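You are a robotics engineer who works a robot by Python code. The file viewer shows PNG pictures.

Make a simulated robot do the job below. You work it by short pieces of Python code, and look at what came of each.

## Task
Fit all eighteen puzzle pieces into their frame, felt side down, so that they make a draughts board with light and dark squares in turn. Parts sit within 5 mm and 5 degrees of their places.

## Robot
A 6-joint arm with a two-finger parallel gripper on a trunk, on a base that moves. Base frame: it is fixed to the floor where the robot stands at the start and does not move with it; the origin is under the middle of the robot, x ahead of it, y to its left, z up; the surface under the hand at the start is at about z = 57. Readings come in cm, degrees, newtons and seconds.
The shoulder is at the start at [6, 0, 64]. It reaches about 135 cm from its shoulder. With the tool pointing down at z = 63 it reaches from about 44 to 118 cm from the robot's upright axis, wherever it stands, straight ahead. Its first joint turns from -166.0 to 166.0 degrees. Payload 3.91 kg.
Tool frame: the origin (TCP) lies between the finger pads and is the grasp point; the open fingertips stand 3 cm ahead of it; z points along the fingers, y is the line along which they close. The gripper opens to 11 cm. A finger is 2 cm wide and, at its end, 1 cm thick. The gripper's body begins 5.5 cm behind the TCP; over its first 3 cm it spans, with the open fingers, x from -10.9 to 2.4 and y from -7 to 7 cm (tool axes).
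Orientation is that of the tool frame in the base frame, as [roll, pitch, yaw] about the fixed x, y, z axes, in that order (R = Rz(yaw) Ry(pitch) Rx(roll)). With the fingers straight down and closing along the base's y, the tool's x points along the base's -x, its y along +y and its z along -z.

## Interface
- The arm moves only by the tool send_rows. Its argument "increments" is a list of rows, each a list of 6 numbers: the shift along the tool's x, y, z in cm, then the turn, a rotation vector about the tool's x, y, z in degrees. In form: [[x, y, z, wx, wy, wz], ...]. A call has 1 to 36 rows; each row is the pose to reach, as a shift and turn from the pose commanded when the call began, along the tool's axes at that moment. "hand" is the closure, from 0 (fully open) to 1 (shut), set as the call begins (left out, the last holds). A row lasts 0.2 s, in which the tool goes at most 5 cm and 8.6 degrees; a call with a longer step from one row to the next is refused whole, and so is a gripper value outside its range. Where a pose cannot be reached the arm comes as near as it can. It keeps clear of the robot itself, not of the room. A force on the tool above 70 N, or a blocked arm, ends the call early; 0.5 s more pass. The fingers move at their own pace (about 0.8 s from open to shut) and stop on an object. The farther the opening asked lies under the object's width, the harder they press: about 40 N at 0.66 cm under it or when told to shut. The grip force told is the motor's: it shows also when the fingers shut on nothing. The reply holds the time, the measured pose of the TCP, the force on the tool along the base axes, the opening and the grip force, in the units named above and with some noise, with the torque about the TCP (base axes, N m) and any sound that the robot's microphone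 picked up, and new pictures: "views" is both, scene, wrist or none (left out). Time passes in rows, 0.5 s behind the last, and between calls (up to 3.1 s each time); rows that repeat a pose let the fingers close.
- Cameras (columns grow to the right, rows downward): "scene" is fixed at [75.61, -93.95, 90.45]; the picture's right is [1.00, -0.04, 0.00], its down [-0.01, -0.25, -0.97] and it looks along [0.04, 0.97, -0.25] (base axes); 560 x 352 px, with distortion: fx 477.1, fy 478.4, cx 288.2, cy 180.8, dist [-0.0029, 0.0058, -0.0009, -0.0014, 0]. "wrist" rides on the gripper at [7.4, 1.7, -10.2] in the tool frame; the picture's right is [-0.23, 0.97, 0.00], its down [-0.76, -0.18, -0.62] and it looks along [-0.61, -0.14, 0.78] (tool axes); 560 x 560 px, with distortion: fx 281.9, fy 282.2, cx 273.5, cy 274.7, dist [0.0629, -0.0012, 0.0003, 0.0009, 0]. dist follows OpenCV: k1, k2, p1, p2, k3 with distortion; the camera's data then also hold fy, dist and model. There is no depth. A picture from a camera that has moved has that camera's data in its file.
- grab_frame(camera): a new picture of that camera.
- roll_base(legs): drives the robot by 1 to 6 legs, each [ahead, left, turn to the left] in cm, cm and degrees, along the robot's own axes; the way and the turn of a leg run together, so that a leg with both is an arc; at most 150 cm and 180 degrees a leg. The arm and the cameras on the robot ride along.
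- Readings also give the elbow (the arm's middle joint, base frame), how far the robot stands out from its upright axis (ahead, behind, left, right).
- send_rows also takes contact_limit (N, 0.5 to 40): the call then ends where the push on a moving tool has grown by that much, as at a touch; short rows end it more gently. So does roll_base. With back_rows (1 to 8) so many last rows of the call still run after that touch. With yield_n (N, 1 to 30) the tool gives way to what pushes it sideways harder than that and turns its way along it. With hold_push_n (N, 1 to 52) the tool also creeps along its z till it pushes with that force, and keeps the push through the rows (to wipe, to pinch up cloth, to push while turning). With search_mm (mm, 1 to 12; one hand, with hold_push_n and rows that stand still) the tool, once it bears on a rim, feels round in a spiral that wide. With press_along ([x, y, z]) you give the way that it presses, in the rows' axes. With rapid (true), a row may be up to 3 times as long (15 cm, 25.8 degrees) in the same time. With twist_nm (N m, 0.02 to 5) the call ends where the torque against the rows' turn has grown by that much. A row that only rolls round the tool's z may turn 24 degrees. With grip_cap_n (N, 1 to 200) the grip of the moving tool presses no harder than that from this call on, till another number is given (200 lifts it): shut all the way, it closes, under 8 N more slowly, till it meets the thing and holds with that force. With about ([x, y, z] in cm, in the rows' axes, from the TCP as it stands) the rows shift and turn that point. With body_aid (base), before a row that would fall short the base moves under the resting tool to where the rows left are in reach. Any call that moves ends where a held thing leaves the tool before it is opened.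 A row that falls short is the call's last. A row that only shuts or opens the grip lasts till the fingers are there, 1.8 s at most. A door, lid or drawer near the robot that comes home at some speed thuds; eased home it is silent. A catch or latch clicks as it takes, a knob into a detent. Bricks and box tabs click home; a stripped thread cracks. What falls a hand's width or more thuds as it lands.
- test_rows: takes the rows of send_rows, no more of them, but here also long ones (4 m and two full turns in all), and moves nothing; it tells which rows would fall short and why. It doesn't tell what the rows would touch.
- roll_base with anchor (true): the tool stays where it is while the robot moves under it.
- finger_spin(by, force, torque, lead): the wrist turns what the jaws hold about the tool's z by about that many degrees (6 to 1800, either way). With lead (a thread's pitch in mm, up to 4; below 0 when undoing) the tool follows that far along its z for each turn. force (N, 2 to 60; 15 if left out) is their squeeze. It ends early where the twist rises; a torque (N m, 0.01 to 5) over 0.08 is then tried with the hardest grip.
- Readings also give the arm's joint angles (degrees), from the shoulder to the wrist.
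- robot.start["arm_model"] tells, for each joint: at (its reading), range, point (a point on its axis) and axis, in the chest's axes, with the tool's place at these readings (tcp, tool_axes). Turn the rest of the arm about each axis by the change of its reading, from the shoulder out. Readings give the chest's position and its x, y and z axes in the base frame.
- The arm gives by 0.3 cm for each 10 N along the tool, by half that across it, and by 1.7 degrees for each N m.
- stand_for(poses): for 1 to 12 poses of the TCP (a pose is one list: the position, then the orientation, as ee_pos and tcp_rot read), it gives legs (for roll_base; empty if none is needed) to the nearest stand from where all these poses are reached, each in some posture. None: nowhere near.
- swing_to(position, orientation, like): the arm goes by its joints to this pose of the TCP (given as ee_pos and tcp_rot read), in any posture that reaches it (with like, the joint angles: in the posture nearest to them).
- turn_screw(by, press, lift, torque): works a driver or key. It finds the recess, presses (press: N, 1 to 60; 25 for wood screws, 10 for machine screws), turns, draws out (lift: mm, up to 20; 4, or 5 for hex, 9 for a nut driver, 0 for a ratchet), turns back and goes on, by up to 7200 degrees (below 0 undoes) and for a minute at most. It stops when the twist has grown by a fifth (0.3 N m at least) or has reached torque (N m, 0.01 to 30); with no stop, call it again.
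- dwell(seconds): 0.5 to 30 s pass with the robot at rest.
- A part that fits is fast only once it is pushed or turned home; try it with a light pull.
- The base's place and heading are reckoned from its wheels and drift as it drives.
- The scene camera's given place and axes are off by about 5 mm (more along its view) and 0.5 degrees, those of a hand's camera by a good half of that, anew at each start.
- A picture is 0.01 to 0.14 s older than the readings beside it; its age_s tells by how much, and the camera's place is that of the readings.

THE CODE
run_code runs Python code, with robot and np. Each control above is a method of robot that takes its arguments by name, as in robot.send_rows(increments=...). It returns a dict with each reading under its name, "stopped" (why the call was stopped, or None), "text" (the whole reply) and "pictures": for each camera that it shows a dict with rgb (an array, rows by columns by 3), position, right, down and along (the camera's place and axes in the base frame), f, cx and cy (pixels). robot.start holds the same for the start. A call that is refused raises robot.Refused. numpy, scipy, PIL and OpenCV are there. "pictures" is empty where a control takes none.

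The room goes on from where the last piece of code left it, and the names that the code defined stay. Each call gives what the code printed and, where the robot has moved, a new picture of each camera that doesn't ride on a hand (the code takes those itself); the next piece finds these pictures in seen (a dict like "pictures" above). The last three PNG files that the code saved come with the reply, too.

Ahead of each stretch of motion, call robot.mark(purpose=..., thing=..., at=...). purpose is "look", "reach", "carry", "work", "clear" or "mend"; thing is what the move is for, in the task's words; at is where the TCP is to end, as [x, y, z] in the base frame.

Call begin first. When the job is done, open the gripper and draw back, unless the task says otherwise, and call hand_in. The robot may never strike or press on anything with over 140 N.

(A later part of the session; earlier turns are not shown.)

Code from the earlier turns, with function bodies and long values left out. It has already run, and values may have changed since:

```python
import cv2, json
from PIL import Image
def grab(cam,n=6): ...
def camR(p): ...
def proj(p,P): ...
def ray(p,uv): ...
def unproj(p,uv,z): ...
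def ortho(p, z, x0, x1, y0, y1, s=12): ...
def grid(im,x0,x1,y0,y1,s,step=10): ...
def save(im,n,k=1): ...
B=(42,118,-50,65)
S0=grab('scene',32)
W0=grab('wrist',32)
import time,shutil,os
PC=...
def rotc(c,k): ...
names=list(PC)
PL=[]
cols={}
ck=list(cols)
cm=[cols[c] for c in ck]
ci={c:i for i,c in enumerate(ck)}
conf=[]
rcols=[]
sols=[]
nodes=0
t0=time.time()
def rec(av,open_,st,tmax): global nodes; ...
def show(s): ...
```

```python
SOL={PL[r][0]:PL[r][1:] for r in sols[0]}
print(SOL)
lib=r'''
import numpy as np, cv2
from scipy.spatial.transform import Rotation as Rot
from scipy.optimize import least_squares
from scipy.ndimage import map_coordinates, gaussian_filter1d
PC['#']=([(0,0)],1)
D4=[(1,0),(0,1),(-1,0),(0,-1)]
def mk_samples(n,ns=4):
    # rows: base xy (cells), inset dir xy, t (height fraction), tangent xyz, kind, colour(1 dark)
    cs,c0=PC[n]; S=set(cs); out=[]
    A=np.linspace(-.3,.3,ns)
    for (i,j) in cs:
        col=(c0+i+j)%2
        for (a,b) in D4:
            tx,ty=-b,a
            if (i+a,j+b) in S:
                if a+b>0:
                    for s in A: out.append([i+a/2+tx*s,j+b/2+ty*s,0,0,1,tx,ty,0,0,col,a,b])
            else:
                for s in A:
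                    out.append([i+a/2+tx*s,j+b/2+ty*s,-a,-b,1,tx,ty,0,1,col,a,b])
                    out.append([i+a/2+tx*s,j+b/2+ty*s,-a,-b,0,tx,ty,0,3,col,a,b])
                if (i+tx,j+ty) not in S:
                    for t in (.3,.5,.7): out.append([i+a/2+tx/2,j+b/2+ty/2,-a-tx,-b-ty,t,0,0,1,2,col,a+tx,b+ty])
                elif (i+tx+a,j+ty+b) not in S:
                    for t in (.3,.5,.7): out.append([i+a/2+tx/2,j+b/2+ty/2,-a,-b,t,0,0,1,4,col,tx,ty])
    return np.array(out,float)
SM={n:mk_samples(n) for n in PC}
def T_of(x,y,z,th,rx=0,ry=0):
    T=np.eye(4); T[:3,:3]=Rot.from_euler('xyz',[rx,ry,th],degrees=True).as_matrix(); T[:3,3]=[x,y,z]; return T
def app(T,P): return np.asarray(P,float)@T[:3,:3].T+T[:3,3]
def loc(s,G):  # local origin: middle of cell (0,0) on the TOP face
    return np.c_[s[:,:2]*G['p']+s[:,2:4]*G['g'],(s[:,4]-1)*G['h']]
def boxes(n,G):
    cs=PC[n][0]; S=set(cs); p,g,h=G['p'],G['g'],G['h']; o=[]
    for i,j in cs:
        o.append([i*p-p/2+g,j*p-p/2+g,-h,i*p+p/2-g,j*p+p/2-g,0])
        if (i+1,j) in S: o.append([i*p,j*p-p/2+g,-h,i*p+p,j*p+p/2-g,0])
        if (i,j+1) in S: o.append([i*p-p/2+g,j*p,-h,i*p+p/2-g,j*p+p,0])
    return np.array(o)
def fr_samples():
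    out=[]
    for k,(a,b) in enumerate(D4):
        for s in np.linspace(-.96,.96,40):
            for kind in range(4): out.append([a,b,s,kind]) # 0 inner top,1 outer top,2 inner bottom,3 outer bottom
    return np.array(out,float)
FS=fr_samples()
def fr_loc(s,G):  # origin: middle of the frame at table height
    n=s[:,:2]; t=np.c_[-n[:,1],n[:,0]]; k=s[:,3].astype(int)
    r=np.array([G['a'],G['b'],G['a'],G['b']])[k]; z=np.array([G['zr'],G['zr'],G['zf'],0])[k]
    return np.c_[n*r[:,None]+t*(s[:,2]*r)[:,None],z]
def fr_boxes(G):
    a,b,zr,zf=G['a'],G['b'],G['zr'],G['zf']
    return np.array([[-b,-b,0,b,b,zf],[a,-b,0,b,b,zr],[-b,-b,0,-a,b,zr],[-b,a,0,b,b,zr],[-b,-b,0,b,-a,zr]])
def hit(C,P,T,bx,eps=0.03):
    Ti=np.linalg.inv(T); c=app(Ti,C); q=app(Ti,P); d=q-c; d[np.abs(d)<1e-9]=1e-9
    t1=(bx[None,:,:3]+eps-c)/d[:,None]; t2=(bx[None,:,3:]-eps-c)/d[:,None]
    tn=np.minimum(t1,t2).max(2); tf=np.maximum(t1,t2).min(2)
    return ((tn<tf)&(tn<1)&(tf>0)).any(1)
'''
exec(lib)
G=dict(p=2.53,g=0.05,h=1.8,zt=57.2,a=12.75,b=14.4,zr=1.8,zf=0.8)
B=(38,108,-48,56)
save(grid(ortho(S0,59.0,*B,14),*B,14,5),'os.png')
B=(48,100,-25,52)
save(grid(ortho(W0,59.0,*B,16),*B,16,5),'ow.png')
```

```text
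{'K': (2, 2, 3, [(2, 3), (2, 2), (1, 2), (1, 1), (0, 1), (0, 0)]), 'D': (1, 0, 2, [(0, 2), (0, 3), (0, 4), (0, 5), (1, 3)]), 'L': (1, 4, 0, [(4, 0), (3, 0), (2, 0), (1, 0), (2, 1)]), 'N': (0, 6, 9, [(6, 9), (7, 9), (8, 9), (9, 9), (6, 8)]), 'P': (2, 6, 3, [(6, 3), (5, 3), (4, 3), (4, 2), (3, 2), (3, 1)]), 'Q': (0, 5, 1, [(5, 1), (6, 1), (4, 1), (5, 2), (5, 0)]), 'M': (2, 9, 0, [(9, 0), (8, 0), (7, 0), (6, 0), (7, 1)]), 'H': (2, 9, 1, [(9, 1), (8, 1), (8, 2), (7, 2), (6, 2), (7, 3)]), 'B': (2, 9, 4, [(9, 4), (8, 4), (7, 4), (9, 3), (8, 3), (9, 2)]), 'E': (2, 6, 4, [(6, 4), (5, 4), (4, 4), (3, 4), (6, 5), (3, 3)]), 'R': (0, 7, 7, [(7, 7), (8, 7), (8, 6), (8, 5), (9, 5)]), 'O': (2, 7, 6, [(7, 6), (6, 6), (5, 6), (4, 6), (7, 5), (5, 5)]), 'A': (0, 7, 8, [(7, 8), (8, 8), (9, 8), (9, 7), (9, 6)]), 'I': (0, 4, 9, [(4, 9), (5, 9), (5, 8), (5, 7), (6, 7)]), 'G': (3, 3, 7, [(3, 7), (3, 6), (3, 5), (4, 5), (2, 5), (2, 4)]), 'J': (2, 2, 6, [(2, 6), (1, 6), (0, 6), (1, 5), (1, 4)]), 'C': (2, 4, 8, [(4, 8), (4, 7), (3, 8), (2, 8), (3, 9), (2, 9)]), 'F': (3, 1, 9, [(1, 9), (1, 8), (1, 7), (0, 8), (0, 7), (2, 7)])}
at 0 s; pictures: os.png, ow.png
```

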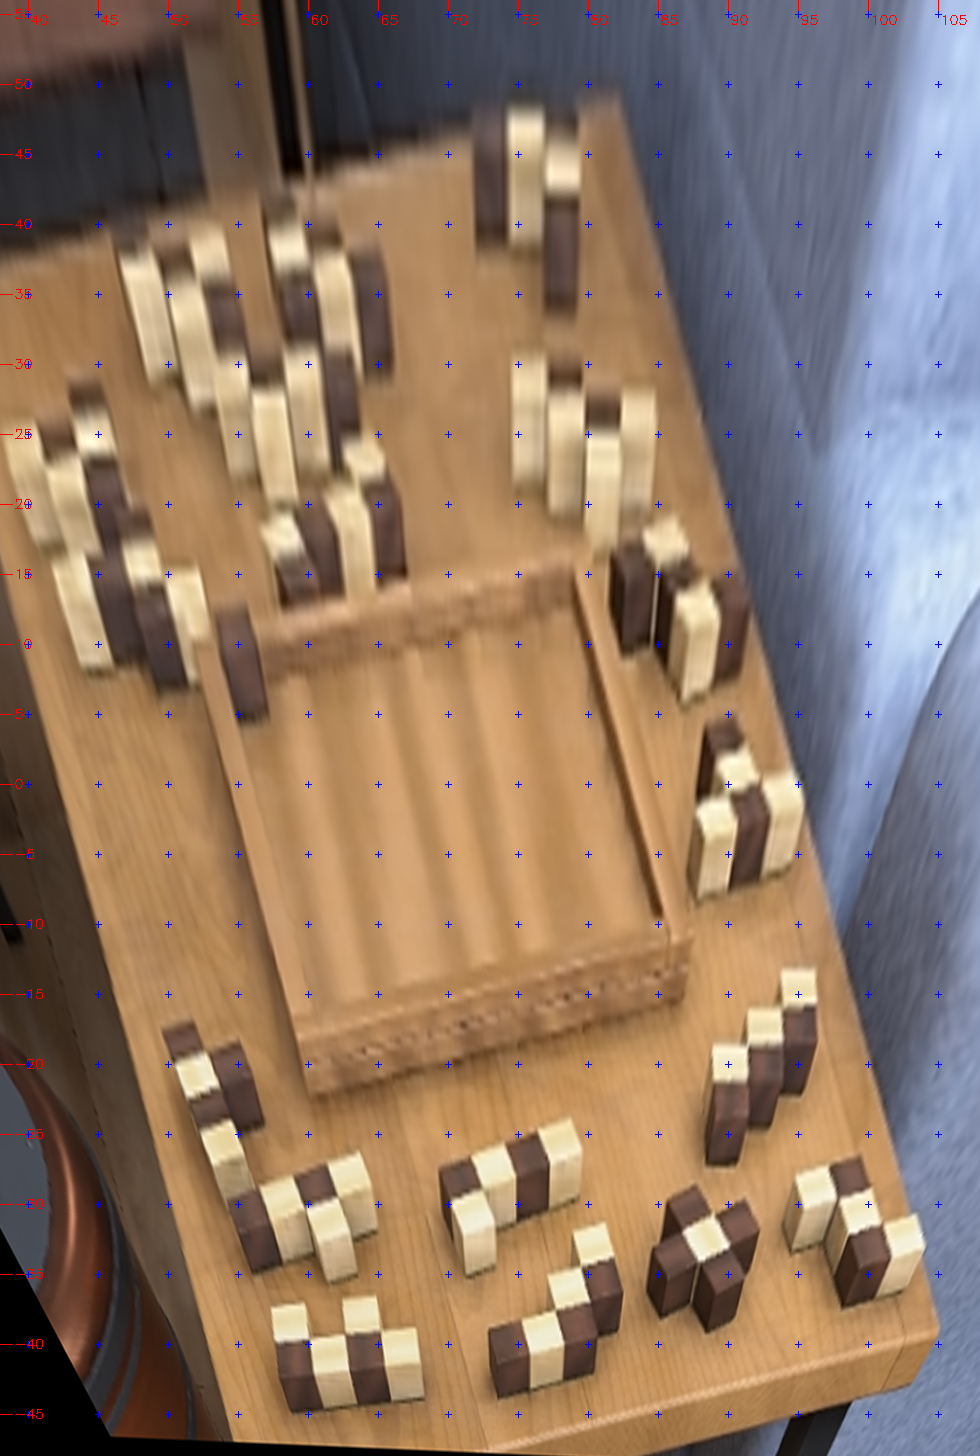

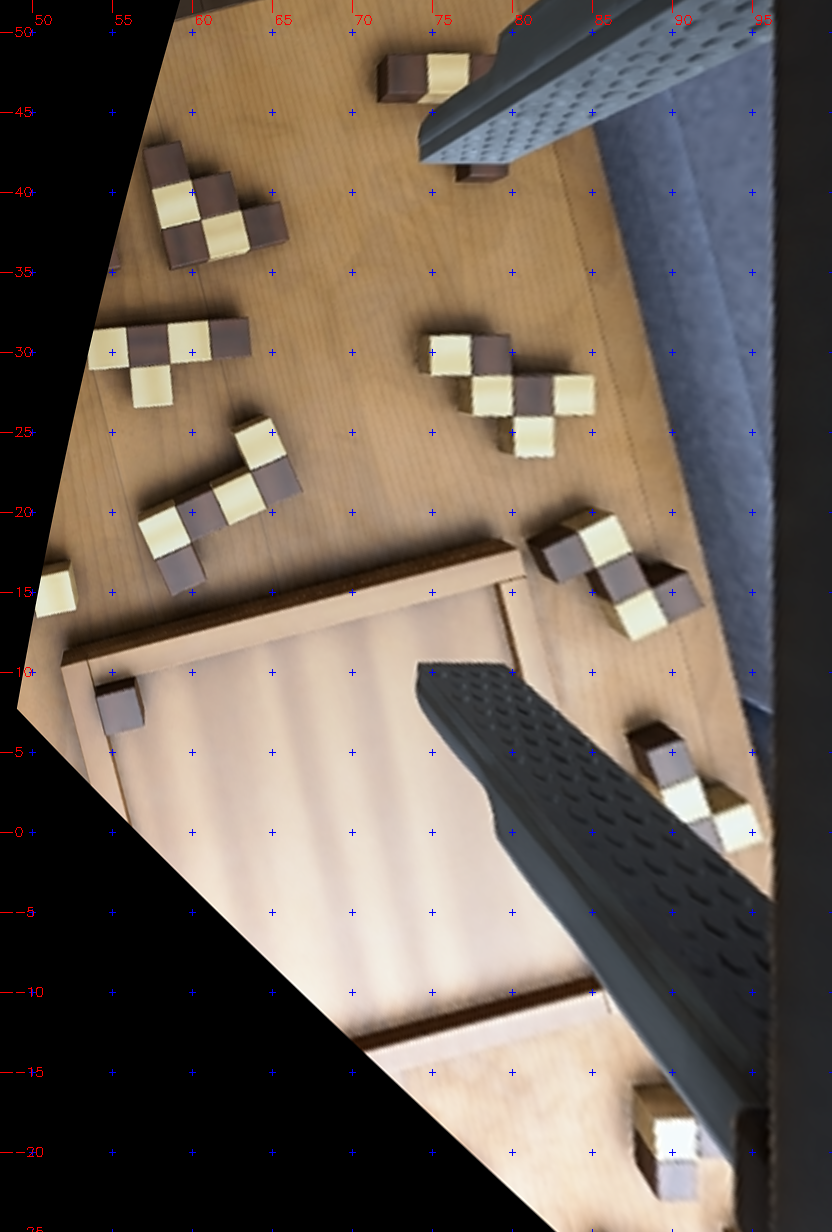

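```python
lib2=r'''
GK=['p','g','h','zt','a','b','zr','zf']
def getG(X): return {k:X[k] for k in GK}
def Tfr(X): return T_of(X['fr.x'],X['fr.y'],X['zt'],X['fr.t'])
def Tcell(X,a,b,k=0):
    return Tfr(X)@T_of((a-4.5)*X['p'],(b-4.5)*X['p'],X['zf']+X['h'],90*k)
def Tinst(X,inst,v=None):
    if inst=='fr': return Tfr(X)
    if inst[1]=='0': return T_of(X[inst+'.x'],X[inst+'.y'],X['zt']+X['h'],X[inst+'.t'])
    if inst[1]=='1':
        k,a,b=(0,0,9) if inst[0]=='#' else SOL[inst[0]][:3]
        c=np.mean([rotc(q,k) for q in PC[inst[0]][0]],0)*X['p']
        return Tcell(X,a,b)@T_of(c[0]+X[inst+'.x'],c[1]+X[inst+'.y'],X.get(inst+'.z',0),X[inst+'.t'],X.get(inst+'.rx',0),X.get(inst+'.ry',0))@T_of(-c[0],-c[1],0,90*k)
    if inst[1]=='h':
        return v['T']@T_of(X[inst+'.x'],X[inst+'.y'],X[inst+'.z'],X[inst+'.t'],X[inst+'.rx'],X[inst+'.ry'])@HELD[inst]
HELD={}
def vcam(X,v,held=False):
    p=v['p']; R=v['R']; c=v['cam'][0]
    dp=np.array([X[c+'c.'+k] for k in 'xyz']); dr=np.array([X[c+'c.r'+k] for k in 'xyz'])
    pos=p['position']+dp@R; R2=Rot.from_rotvec(np.radians(dr)).as_matrix().T@R
    if v['id']+'.x' in X and not held:
        i=v['id']; Q=Rot.from_rotvec(np.radians([X[i+'.r'+k] for k in 'xyz'])).as_matrix()
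        o=v['T'][:3,3] if c=='w' else pos
        pos=o+Q@(pos-o)+np.array([X[i+'.'+k] for k in 'xyz']); R2=R2@Q.T
    return pos,R2
def pj(X,v,cam,P):
    p=v['p']; pos,R=cam; q=(P-pos)@R.T
    z=np.maximum(q[...,2],1e-3); x=q[...,0]/z; y=q[...,1]/z
    k1,k2,p1,p2,k3=p['dist']; c=v['cam'][0]; k1=k1+X[c+'c.k']
    r2=x*x+y*y; r2c=np.minimum(r2,4); d=1+k1*r2c+k2*r2c**2
    xd=x*d+2*p1*x*y+p2*(r2+2*x*x); yd=y*d+p1*(r2+2*y*y)+2*p2*x*y
    s=1+X[c+'c.f']
    return np.stack([s*p['f']*xd+p['cx']+X[c+'c.u'],s*p['fy']*yd+p['cy']+X[c+'c.v']],-1)
def hand_boxes(w):
    o=[[-12,-9,-9,2.55,9,-5.3]]
    for s in (1,-1):
        for (xx,y0,y1,z0,z1) in ((1.15,-.08,1.15,0,3.1),(1.3,-.08,1.9,-5.5,1.2),(1.5,-.08,2.6,-5.5,-1.5),(2.2,-.6,3.2,-5.6,-4.2)):
            a,b=sorted((s*(w/2+y0),s*(w/2+y1))); o.append([-xx,a,z0,xx,b,z1])
    return np.array(o)
def lpts(inst,s,G): return fr_loc(s,G) if inst=='fr' else loc(s,G)
def measure(X,v,r=2.5,only=None,minc=10):
    G=getG(X); im=v['p']['rgb']; H,W=im.shape[:2]
    occ=[(Tinst(X,i,v),fr_boxes(G) if i=='fr' else boxes(i[0],G)) for i in v['objs']]
    if v['cam']=='wrist': hb=hand_boxes(v['gw'])
    M={}
    for inst in v['objs']:
        if only is not None and inst not in only: continue
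        cam=vcam(X,v,inst[1]=='h'); T=Tinst(X,inst,v)
        s=FS if inst=='fr' else SM[inst[0]]
        P=app(T,lpts(inst,s,G)); uv=pj(X,v,cam,P)
        ok=(uv[:,0]>r+3)&(uv[:,0]<W-r-4)&(uv[:,1]>r+3)&(uv[:,1]<H-r-4)&((P-cam[0])@cam[1][2]>2)
        if not ok.any(): continue
        s,P,uv=s[ok],P[ok],uv[ok]
        tg=(np.c_[-s[:,1],s[:,0],0*s[:,0]] if inst=='fr' else s[:,5:8])@T[:3,:3].T
        t=pj(X,v,cam,P+.05*tg)-uv; sc=np.linalg.norm(t,axis=1)/.05; t/=np.linalg.norm(t,axis=1)[:,None]+1e-9; n=np.c_[-t[:,1],t[:,0]]
        ok=np.ones(len(s),bool)
        for To,bx in occ:
            if np.linalg.norm(To[:2,3]-T[:2,3])<45: ok&=~hit(cam[0],P,To,bx)
        if v['cam']=='wrist':
            ok&=~hit(cam[0],P,v['T'],hb,eps=-.05)
        # side faces seen too flat give double edges
        if inst!='fr':
            kind=s[:,8]; nw=np.c_[s[:,10:12],0*kind]@T[:3,:3].T
            ub=pj(X,v,cam,P+np.where(kind==3,1,-1)[:,None]*T[:3,2]*G['h']); wd=np.abs(((ub-uv)*n).sum(1))
            front=((cam[0]-P)*nw).sum(1)>0
            ok&=~(((kind==1)|(kind==3))&front&(wd<3.0))
            ok&=~((kind==3)&~front)
            ok&=~(((kind==2)|(kind==4))&(sc*G['h']<4))
        else:
            kind=s[:,3]+10; front=np.ones(len(s),bool)
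        if not ok.any(): continue
        s,P,uv,t,n,sc,kind,front=[a[ok] for a in (s,P,uv,t,n,sc,kind,front)]
        st=.25; d=np.arange(-r-2,r+2.01,st); L=np.clip(sc*.2,.5,3)
        pts=uv[:,None,None,:]+d[None,:,None,None]*n[:,None,None,:]+np.linspace(-1,1,5)[None,None,:,None]*(t*L[:,None])[:,None,None,:]
        pr=cv2.remap(im,pts[...,0].reshape(len(s),-1).astype(np.float32),pts[...,1].reshape(len(s),-1).astype(np.float32),cv2.INTER_CUBIC).reshape(len(s),len(d),5,3).mean(2)
        gr=gaussian_filter1d(pr,.6/st,axis=1,order=1,mode='nearest')/st
        lum=gr@np.array([.3,.55,.15]); mag=np.abs(lum)
        if inst!='fr':
            q=pj(X,v,cam,P+.05*(np.c_[s[:,10:12],0*kind]@T[:3,:3].T))-uv
            sg=np.sign((q*n).sum(1))*np.where(s[:,9]==1,1,-1)
            kn=(kind==0)|(kind==4); mag[kn]=np.maximum(lum[kn]*sg[kn,None],0)
        w=np.exp(-.5*(d/(1.2*r))**2)*(np.abs(d)<=r)
        pk=np.zeros_like(mag); pk[:,1:-1]=(mag[:,1:-1]>=mag[:,:-2])&(mag[:,1:-1]>mag[:,2:])
        j=np.clip((mag*w*pk).argmax(1),1,len(d)-2); I=np.arange(len(s)); m0,m1,m2=mag[I,j-1],mag[I,j],mag[I,j+1]
        off=d[j]+st*np.clip(.5*(m0-m2)/(m0-2*m1+m2-1e-9),-1,1)
        ok=(m1>(minc*.5 if inst=='fr' else minc))&(np.abs(off)<r)&(pk[I,j]>0)
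        wt=np.clip(m1/30,.3,1)*np.select([kind==0,(kind==1)&~front,kind==1,kind==2,kind==3,kind==4,kind>=12],[1,.7,.35,.4,.25,.6,.3],.8)
        if ok.any(): M[inst]=dict(s=s[ok],uv=(uv+off[:,None]*n)[ok],n=n[ok],w=wt[ok],pol=np.sign(lum[I,j])[ok],kind=kind[ok],front=front[ok])
    v.setdefault('M',{})
    if only is None: v['M']=M
    else:
        for i in only: v['M'].pop(i,None)
        v['M'].update(M)
def res1(X,v,inst,cam=None):
    m=v['M'][inst]; cam=cam or vcam(X,v,inst[1]=='h')
    uv=pj(X,v,cam,app(Tinst(X,inst,v),lpts(inst,m['s'],getG(X))))
    return ((uv-m['uv'])*m['n']).sum(1)+m['pol']*X[v['cam'][0]+'c.b']
def deps(k,v,inst):
    o=k.split('.')[0]
    if k in GK: return True
    if o==v['cam'][0]+'c' or o==inst: return True
    if o==v['id']: return inst[1]!='h'
    return o=='fr' and inst[1]=='1'
def solve(X,views,free,iters=4,sig=.35,cov=False):
    n=len(free)
    for it in range(iters):
        A=np.zeros((n,n)); b=np.zeros(n); rr=[]
        for v in views:
            for inst,m in v['M'].items():
                idx=[i for i,k in enumerate(free) if deps(k,v,inst)]
                if not idx: continue
                cam=vcam(X,v,inst[1]=='h'); r=res1(X,v,inst,cam); J=np.zeros((len(r),len(idx)))
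                for c,i in enumerate(idx):
                    k=free[i]; x0=X[k]; X[k]=x0+1e-4
                    o=k.split('.')[0]
                    J[:,c]=(res1(X,v,inst,None if (o in('wc','sc') or o==v['id']) else cam)-r)/1e-4; X[k]=x0
                w=(m['w']/sig)**2/(1+(r/(1.5*sig))**2)*v.get('wt',1)*.3
                A[np.ix_(idx,idx)]+=J.T@(J*w[:,None]); b[idx]-=J.T@(r*w); rr.append(r)
        for i,k in enumerate(free):
            m0,sd=PRI.get(k,(X[k],3.)); A[i,i]+=1/sd**2; b[i]-=(X[k]-m0)/sd**2
        dx=np.linalg.solve(A,b)
        for k,d in zip(free,dx): X[k]+=d
        if np.abs(dx).max()<2e-4: break
    rr=np.concatenate(rr) if rr else np.zeros(1)
    global SD; SD=dict(zip(free,np.sqrt(np.diag(np.linalg.inv(A)))))
    return len(rr),float(np.median(np.abs(rr)))
def overlay(X,v,k=3,box=None,pts=True):
    im=cv2.resize(np.clip(v['p']['rgb'],0,255).astype(np.uint8),None,fx=k,fy=k,interpolation=cv2.INTER_CUBIC)
    for inst,m in v['M'].items():
        uv=pj(X,v,vcam(X,v,inst[1]=='h'),app(Tinst(X,inst,v),lpts(inst,m['s'],getG(X)))); r=res1(X,v,inst)
        for u,n,e in zip(uv,m['n'],r):
            t=np.array([-n[1],n[0]])*3; c=(u+.5)*k-.5
            cv2.line(im,tuple(np.round((c-t)*16).astype(int).tolist()),tuple(np.round((c+t)*16).astype(int).tolist()),(0,255,0) if abs(e)<.8 else (255,0,0),1,cv2.LINE_AA,4)
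    if box: im=im[int(box[1]*k):int(box[3]*k),int(box[0]*k):int(box[2]*k)]
    return im
def Tpose(r):
    T=np.eye(4); T[:3,:3]=Rot.from_euler('xyz',r['tcp_rot'],degrees=True).as_matrix(); T[:3,3]=r['ee_pos']; return T
VIEWS=[]
def mkview(p,cam,r=None):
    p=dict(p); p['rgb']=p['rgb'].astype(np.float32)
    v=dict(p=p,cam=cam,R=camR(p),id='v%d'%len(VIEWS),objs=['fr']+list(WHERE.values()),M={})
    if cam=='wrist':
        v['T']=Tpose(r); v['gw']=r['grip_width']
        for k in 'xyz':
            for kk,sd in (('.'+k,.03),('.r'+k,.06)): X[v['id']+kk]=0.; PRI[v['id']+kk]=(0,sd)
    VIEWS.append(v); return v
def keys(o,X_=None): return [k for k in X if k.split('.')[0]==o]
'''
exec(lib2)
X=dict(G); PRI={'p':(2.53,.1),'g':(.05,.1),'h':(1.8,.3),'zt':(57.1,.5),'a':(12.75,.5),'b':(14.4,.5),'zr':(1.8,.5),'zf':(.8,.5)}
for c,sp,sr in (('s',.6,.5),('w',.3,.3)):
    for k in 'xyz':
        X[c+'c.'+k]=0.;X[c+'c.r'+k]=0.;PRI[c+'c.'+k]=(0,sp);PRI[c+'c.r'+k]=(0,sr)
    for k,sd in (('f',.003),('k',.003),('u',1),('v',1),('b',.3)): X[c+'c.'+k]=0.;PRI[c+'c.'+k]=(0,sd)
init={'A':(73.4,47.3,0),'B':(59.6,36.7,13.5),'C':(48,36.7,12),'D':(54.7,30.3,5),'E':(58.2,18.9,25),'F':(39.8,24.6,10),'G':(43.1,15.2,10),'H':(76.1,29.8,0),'I':(83.3,17.3,28),'J':(89,-2.3,22),'K':(90,-22.4,0),'L':(53.6,-25.2,19),'M':(55.6,-30.5,22),'N':(70.8,-28.2,22),'O':(59,-40.9,6),'P':(74.2,-39.8,14),'Q':(88.5,-32.5,38),'R':(96,-28.8,17)}
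WHERE={n:n+'0' for n in init}; WHERE['#']='#1'
for n,(x,y,t) in init.items(): X[n+'0.x'],X[n+'0.y'],X[n+'0.t']=x,y,t
X.update({'fr.x':69.55,'fr.y':-0.6,'fr.t':13.5,'#1.x':0.,'#1.y':0.,'#1.t':0.})
for k,sd in (('x',.03),('y',.03),('t',.1)): PRI['#1.'+k]=(0,sd)
vs=mkview(S0,'scene'); vw=mkview(W0,'wrist',robot.start)
for v in (vs,vw): measure(X,v,3)
save(overlay(X,vs,4,(100,150,500,352)),'a.png'); save(overlay(X,vw,3,(0,0,520,400)),'b.png')
```

```text
at 0 s; pictures: a.png, b.png
```

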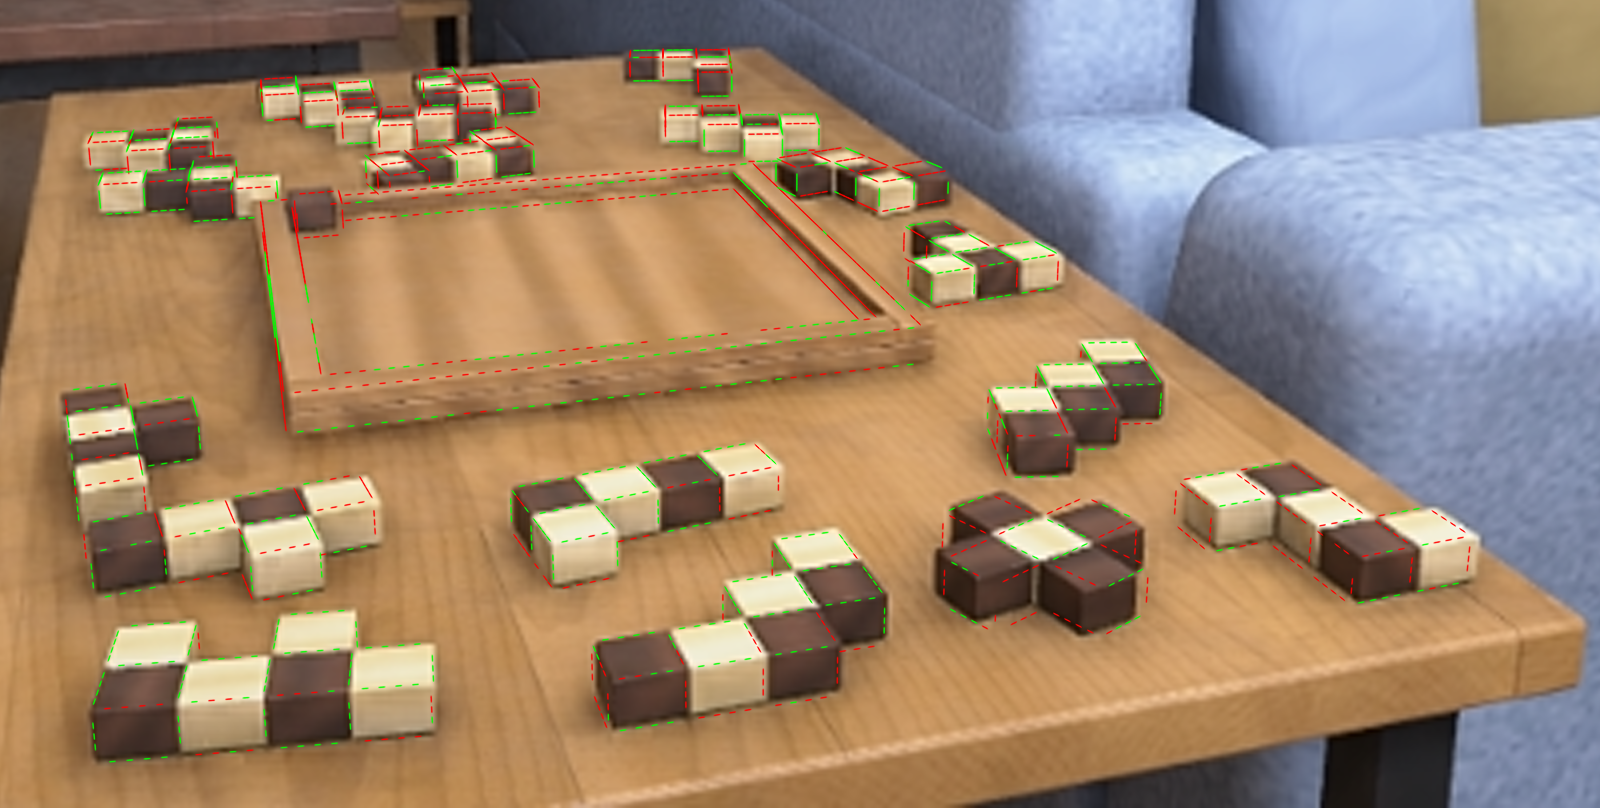

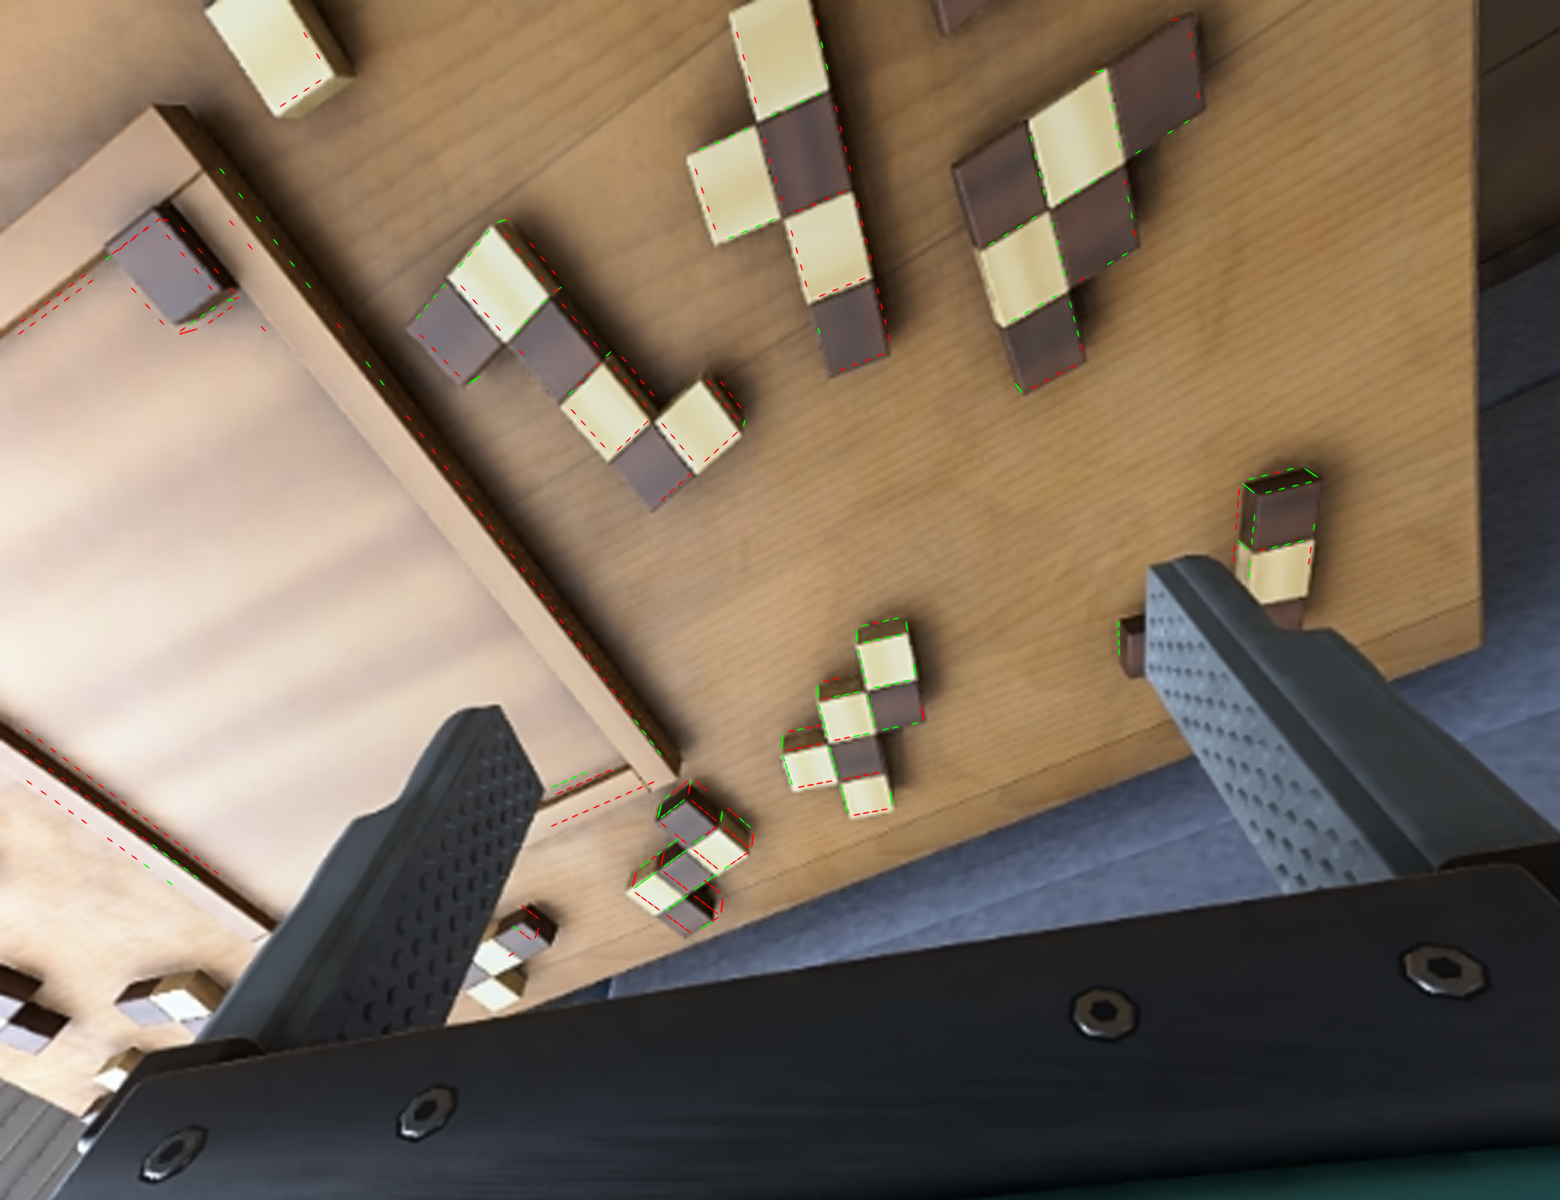

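```python
X['fr.x']-=.1; X['fr.y']+=.0; X['a']=13.0; X['b']=14.7; PRI['a']=(13,.5);PRI['b']=(14.7,.5)
allk=[k for k in X if not k.startswith('v')]
for r_,sg in ((4,1.5),(4,1.2),(3,.8),(2.5,.6),(2,.4),(1.5,.35),(1.5,.35)):
    for v in (vs,vw): measure(X,v,r_)
    print(solve(X,[vs,vw],allk,3,sg),{k:round(X[k],3) for k in GK})
print({k:(round(X[k],3),round(SD[k],3)) for k in allk if k[:2] in('sc','wc','fr') or k in GK})
save(overlay(X,vs,4,(100,150,500,352)),'a.png'); save(overlay(X,vw,3,(0,0,520,400)),'b.png')
```

```text
(2877, 0.28826721755626983) {'p': np.float64(2.588), 'g': np.float64(0.065), 'h': np.float64(1.662), 'zt': np.float64(57.22), 'a': np.float64(13.1), 'b': np.float64(14.751), 'zr': np.float64(1.817), 'zf': np.float64(1.057)}
(2892, 0.2547173176070541) {'p': np.float64(2.592), 'g': np.float64(0.065), 'h': np.float64(1.634), 'zt': np.float64(57.184), 'a': np.float64(13.087), 'b': np.float64(14.744), 'zr': np.float64(1.861), 'zf': np.float64(1.248)}
(2872, 0.20334419055207725) {'p': np.float64(2.594), 'g': np.float64(0.059), 'h': np.float64(1.632), 'zt': np.float64(57.149), 'a': np.float64(13.057), 'b': np.float64(14.743), 'zr': np.float64(1.887), 'zf': np.float64(1.24)}
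(2841, 0.17918654308626927) {'p': np.float64(2.595), 'g': np.float64(0.055), 'h': np.float64(1.642), 'zt': np.float64(57.131), 'a': np.float64(13.052), 'b': np.float64(14.744), 'zr': np.float64(1.897), 'zf': np.float64(1.192)}
(2811, 0.1590562325044883) {'p': np.float64(2.595), 'g': np.float64(0.052), 'h': np.float64(1.675), 'zt': np.float64(57.096), 'a': np.float64(13.044), 'b': np.float64(14.742), 'zr': np.float64(1.94), 'zf': np.float64(1.149)}
(2798, 0.14490826977855686) {'p': np.float64(2.596), 'g': np.float64(0.051), 'h': np.float64(1.692), 'zt': np.float64(57.076), 'a': np.float64(13.043), 'b': np.float64(14.741), 'zr': np.float64(1.959), 'zf': np.float64(1.154)}
(2798, 0.1433068824746457) {'p': np.float64(2.596), 'g': np.float64(0.051), 'h': np.float64(1.695), 'zt': np.float64(57.073), 'a': np.float64(13.043), 'b': np.float64(14.742), 'zr': np.float64(1.962), 'zf': np.float64(1.156)}
{'p': (np.float64(2.596), np.float64(0.014)), 'g': (np.float64(0.051), np.float64(0.009)), 'h': (np.float64(1.695), np.float64(0.039)), 'zt': (np.float64(57.073), np.float64(0.29)), 'a': (np.float64(13.043), np.float64(0.069)), 'b': (np.float64(14.742), np.float64(0.077)), 'zr': (np.float64(1.962), np.float64(0.047)), 'zf': (np.float64(1.156), np.float64(0.061)), 'sc.x': (np.float64(-0.21), np.float64(0.424)), 'sc.rx': (np.float64(-0.161), np.float64(0.127)), 'sc.y': (np.float64(-0.432), np.float64(0.29)), 'sc.ry': (np.float64(0.334), np.float64(0.211)), 'sc.z': (np.float64(-0.092), np.float64(0.53)), 'sc.rz': (np.float64(0.008), np.float64(0.073)), 'sc.f': (np.float64(-0.0), np.float64(0.003)), 'sc.k': (np.float64(-0.0), np.float64(0.003)), 'sc.u': (np.float64(-0.304), np.float64(0.947)), 'sc.v': (np.float64(-0.065), np.float64(0.97)), 'sc.b': (np.float64(-0.033), np.float64(0.026)),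 'wc.x': (np.float64(0.005), np.float64(0.277)), 'wc.rx': (np.float64(-0.055), np.float64(0.18)), 'wc.y': (np.float64(-0.022), np.float64(0.258)), 'wc.ry': (np.float64(0.311), np.float64(0.161)), 'wc.z': (np.float64(0.111), np.float64(0.26)), 'wc.rz': (np.float64(-0.044), np.float64(0.166)), 'wc.f': (np.float64(0.001), np.float64(0.003)), 'wc.k': (np.float64(0.0), np.float64(0.003)), 'wc.u': (np.float64(-0.219), np.float64(0.781)), 'wc.v': (np.float64(-0.409), np.float64(0.805)), 'wc.b': (np.float64(0.114), np.float64(0.051)), 'fr.x': (np.float64(70.036), np.float64(0.269)), 'fr.y': (np.float64(-0.006), np.float64(0.271)), 'fr.t': (np.float64(14.58), np.float64(0.212))}
at 0 s; pictures: a.png, b.png
```

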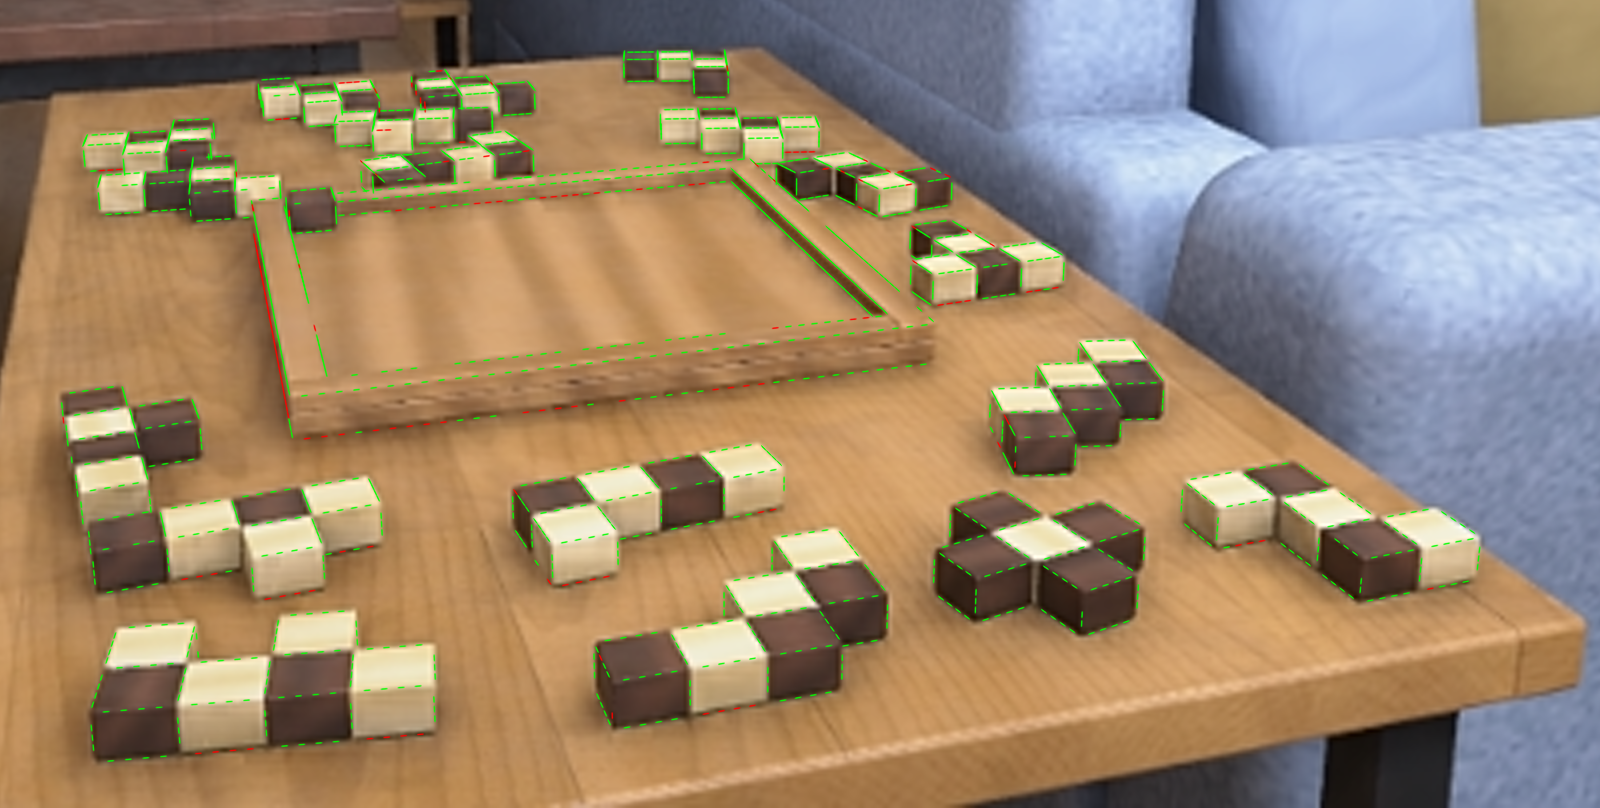

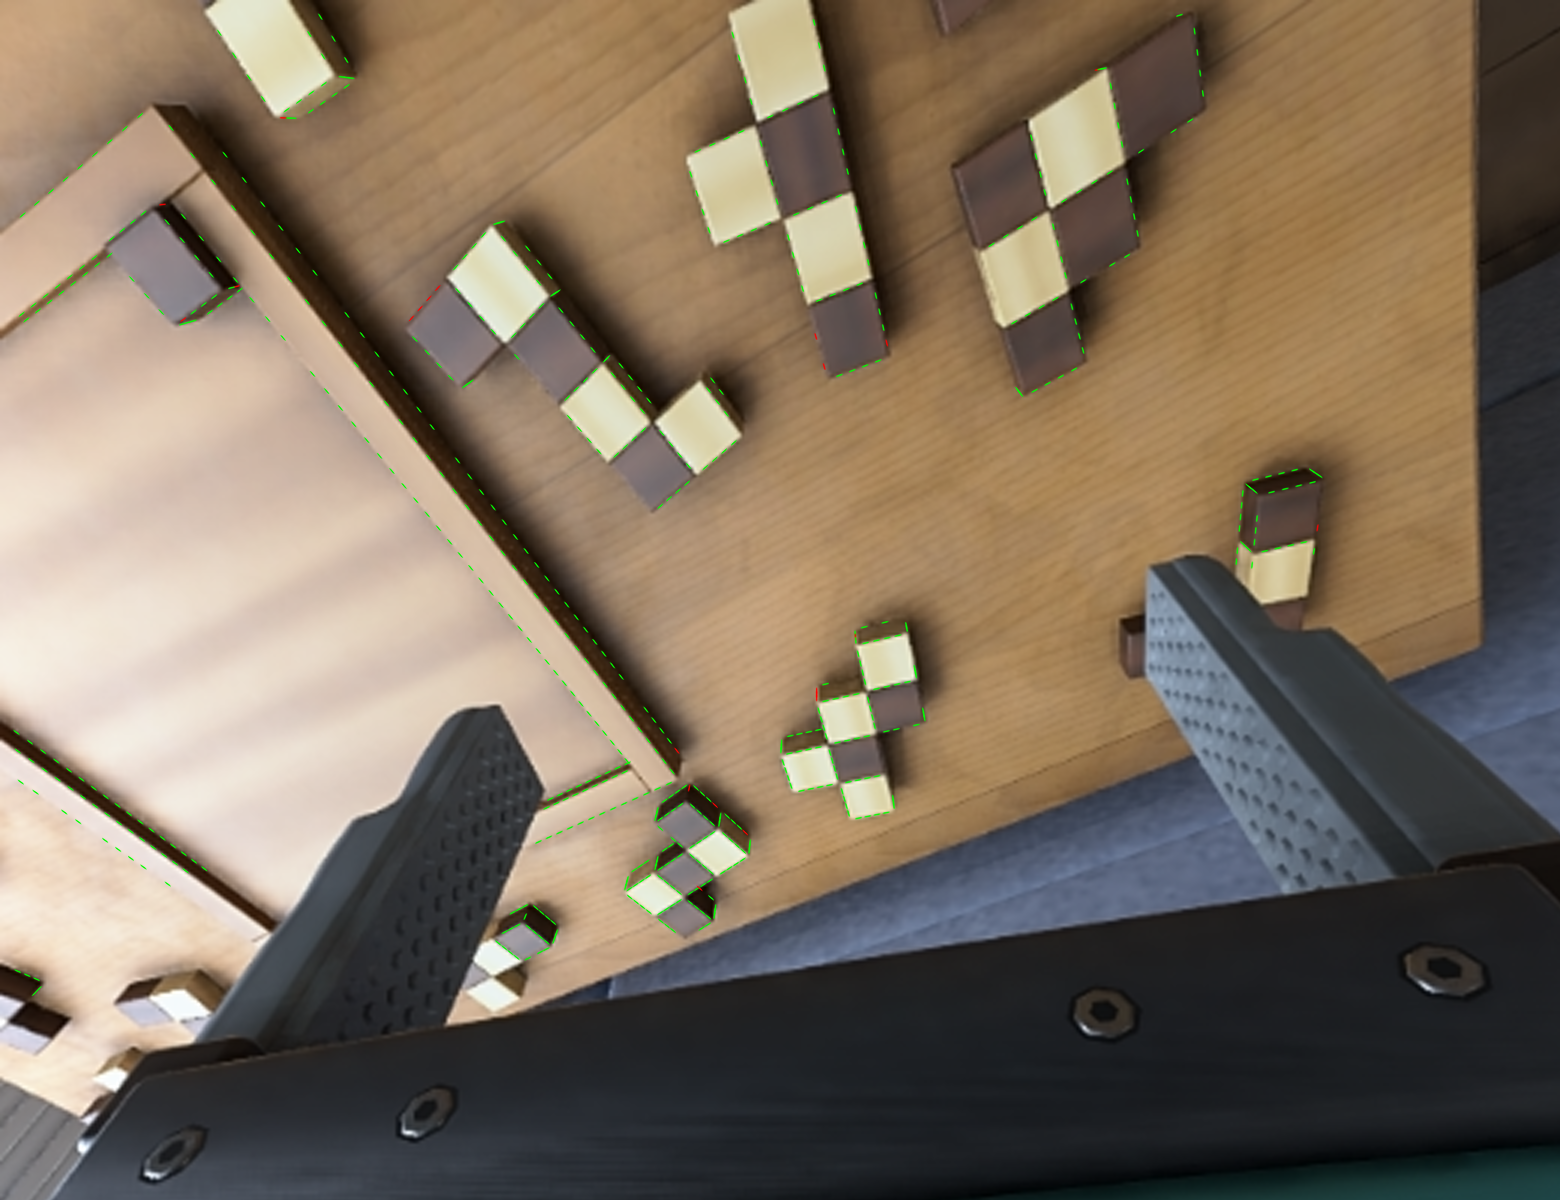

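```python
print({n:tuple(round(float(X[n+'0.'+k]),2) for k in 'xyt') for n in names})
def enh(im,lo,hi): return (im-lo)/(hi-lo)*255
save(enh(W0['rgb'][0:350,150:560],20,160),'a.png',3)
save(S0['rgb'][0:352,160:560],'b.png',3.5)
```

```text
{'A': (73.68, 47.73, 0.0), 'B': (59.77, 36.86, 13.84), 'C': (48.51, 37.51, 14.53), 'D': (54.85, 30.3, 5.01), 'E': (58.48, 18.81, 24.4), 'F': (39.92, 25.14, 10.34), 'G': (43.37, 15.94, 11.44), 'H': (76.43, 29.98, 1.03), 'I': (83.89, 17.27, 25.7), 'J': (89.72, -1.32, 19.53), 'K': (90.76, -21.6, 1.99), 'L': (53.82, -24.63, 20.37), 'M': (55.67, -29.47, 19.15), 'N': (71.05, -27.26, 20.29), 'O': (58.91, -40.21, 6.21), 'P': (74.46, -39.04, 14.75), 'Q': (88.89, -31.64, 27.5), 'R': (96.84, -27.99, 16.61)}
at 0 s; pictures: a.png, b.png
```

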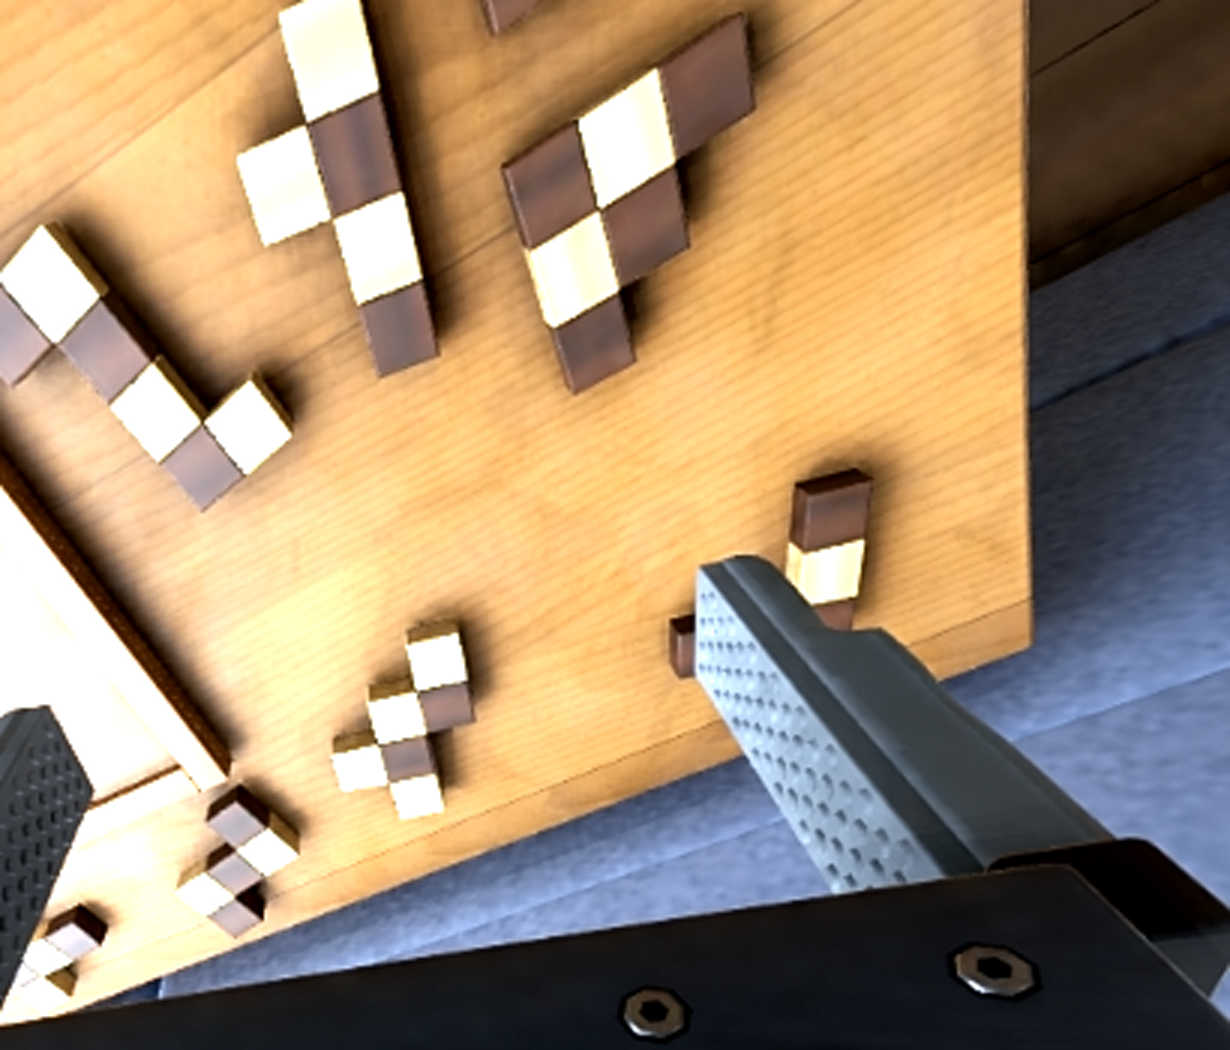

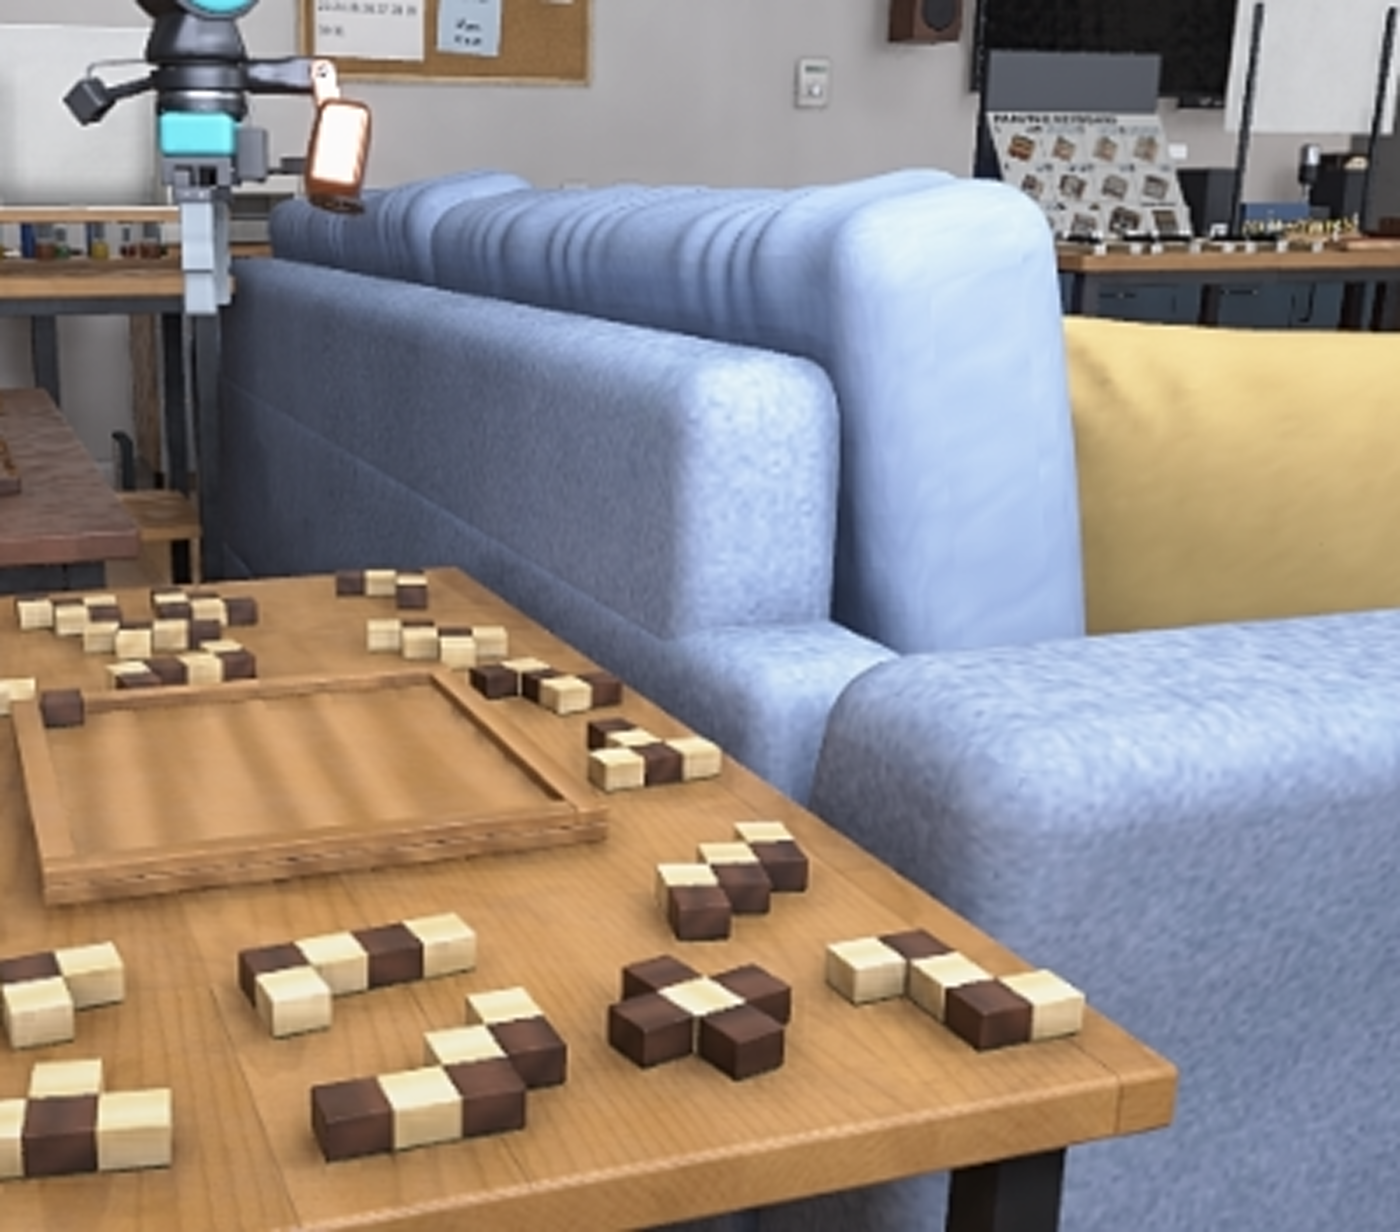

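```python
def cpic(v):
    pos,R=vcam(X,v); p=dict(v['p']); p['position']=pos; p['right'],p['down'],p['along']=R; return p
cs_,cw_=cpic(vs),cpic(vw)
su=np.array([[222,380],[450,513],[660,635]])/3.5+[160,0]; wu=np.array([[440,935],[780,820],[1020,737],[1225,665]])/3+[150,0]
d=ray(cs_,su); n=np.cross(d[0],d[2]); dw=ray(cw_,wu)
t=((cs_['position']-cw_['position'])@n)/(dw@n); P=cw_['position']+dw*t[:,None]; print(P.round(1))
F=Tfr(X); Fi=np.linalg.inv(F); print(app(Fi,P).round(1))
# table corners
print(app(Fi,unproj(cs_,np.array([[1175,1068],[455,568]])/3.5+[160,0],X['zt'])).round(1))
xs=app(Fi,P)[:,0].mean()
for name,uv in (('back near top',(690,365)),('back near base',(670,637)),('arm top',(850,680)),('arm corner',(1000,810))):
    dd=ray(cs_,np.array([uv])/3.5+[160,0])[0]; c=app(Fi,cs_['position']); dl=Fi[:3,:3]@dd; q=c+dl*(xs-c[0])/dl[0]; print(name,q.round(1),app(F,q).round(1))
for name,uv in (('lamp low',(340,212)),('lamp out',(372,110)),('lamp top',(322,60)),('cam out',(63,100)),('cam low',(88,125)),('tip',(200,314))):
    dd=ray(cs_,np.array([uv])/3.5+[160,0])[0]; q=cs_['position']+dd*(29.3-cs_['position'][1])/dd[1]; print(name,app(np.linalg.inv(vw['T']),q).round(1))
```

```text
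[[92.7 27.2 61.1]
 [88.9 46.  60.3]
 [86.2 56.6 60.2]
 [84.  63.9 60.4]]
[[28.7 20.6  4. ]
 [29.8 39.8  3.3]
 [29.8 50.7  3.2]
 [29.6 58.3  3.3]]
[[ 27.2 -43.7   0. ]
 [ 27.1  51.4   0. ]]
back near top [29.5  8.2 22.7] [96.5 15.4 79.8]
back near base [29.5  9.7  3.9] [96.1 16.9 61. ]
arm top [ 29.5 -13.8   7.5] [102.1  -6.   64.5]
arm corner [ 29.5 -28.1   5. ] [105.6 -19.8  62. ]
lamp low [-9.6  0.1 -3.6]
lamp out [-12.    0.  -10.5]
lamp top [ -8.5   0.  -13.9]
cam out [  9.5   0.  -11.1]
cam low [ 7.9  0.  -9.5]
tip [0.6 0.1 3.5]
at 0 s; pictures: none, as the robot has not moved
```

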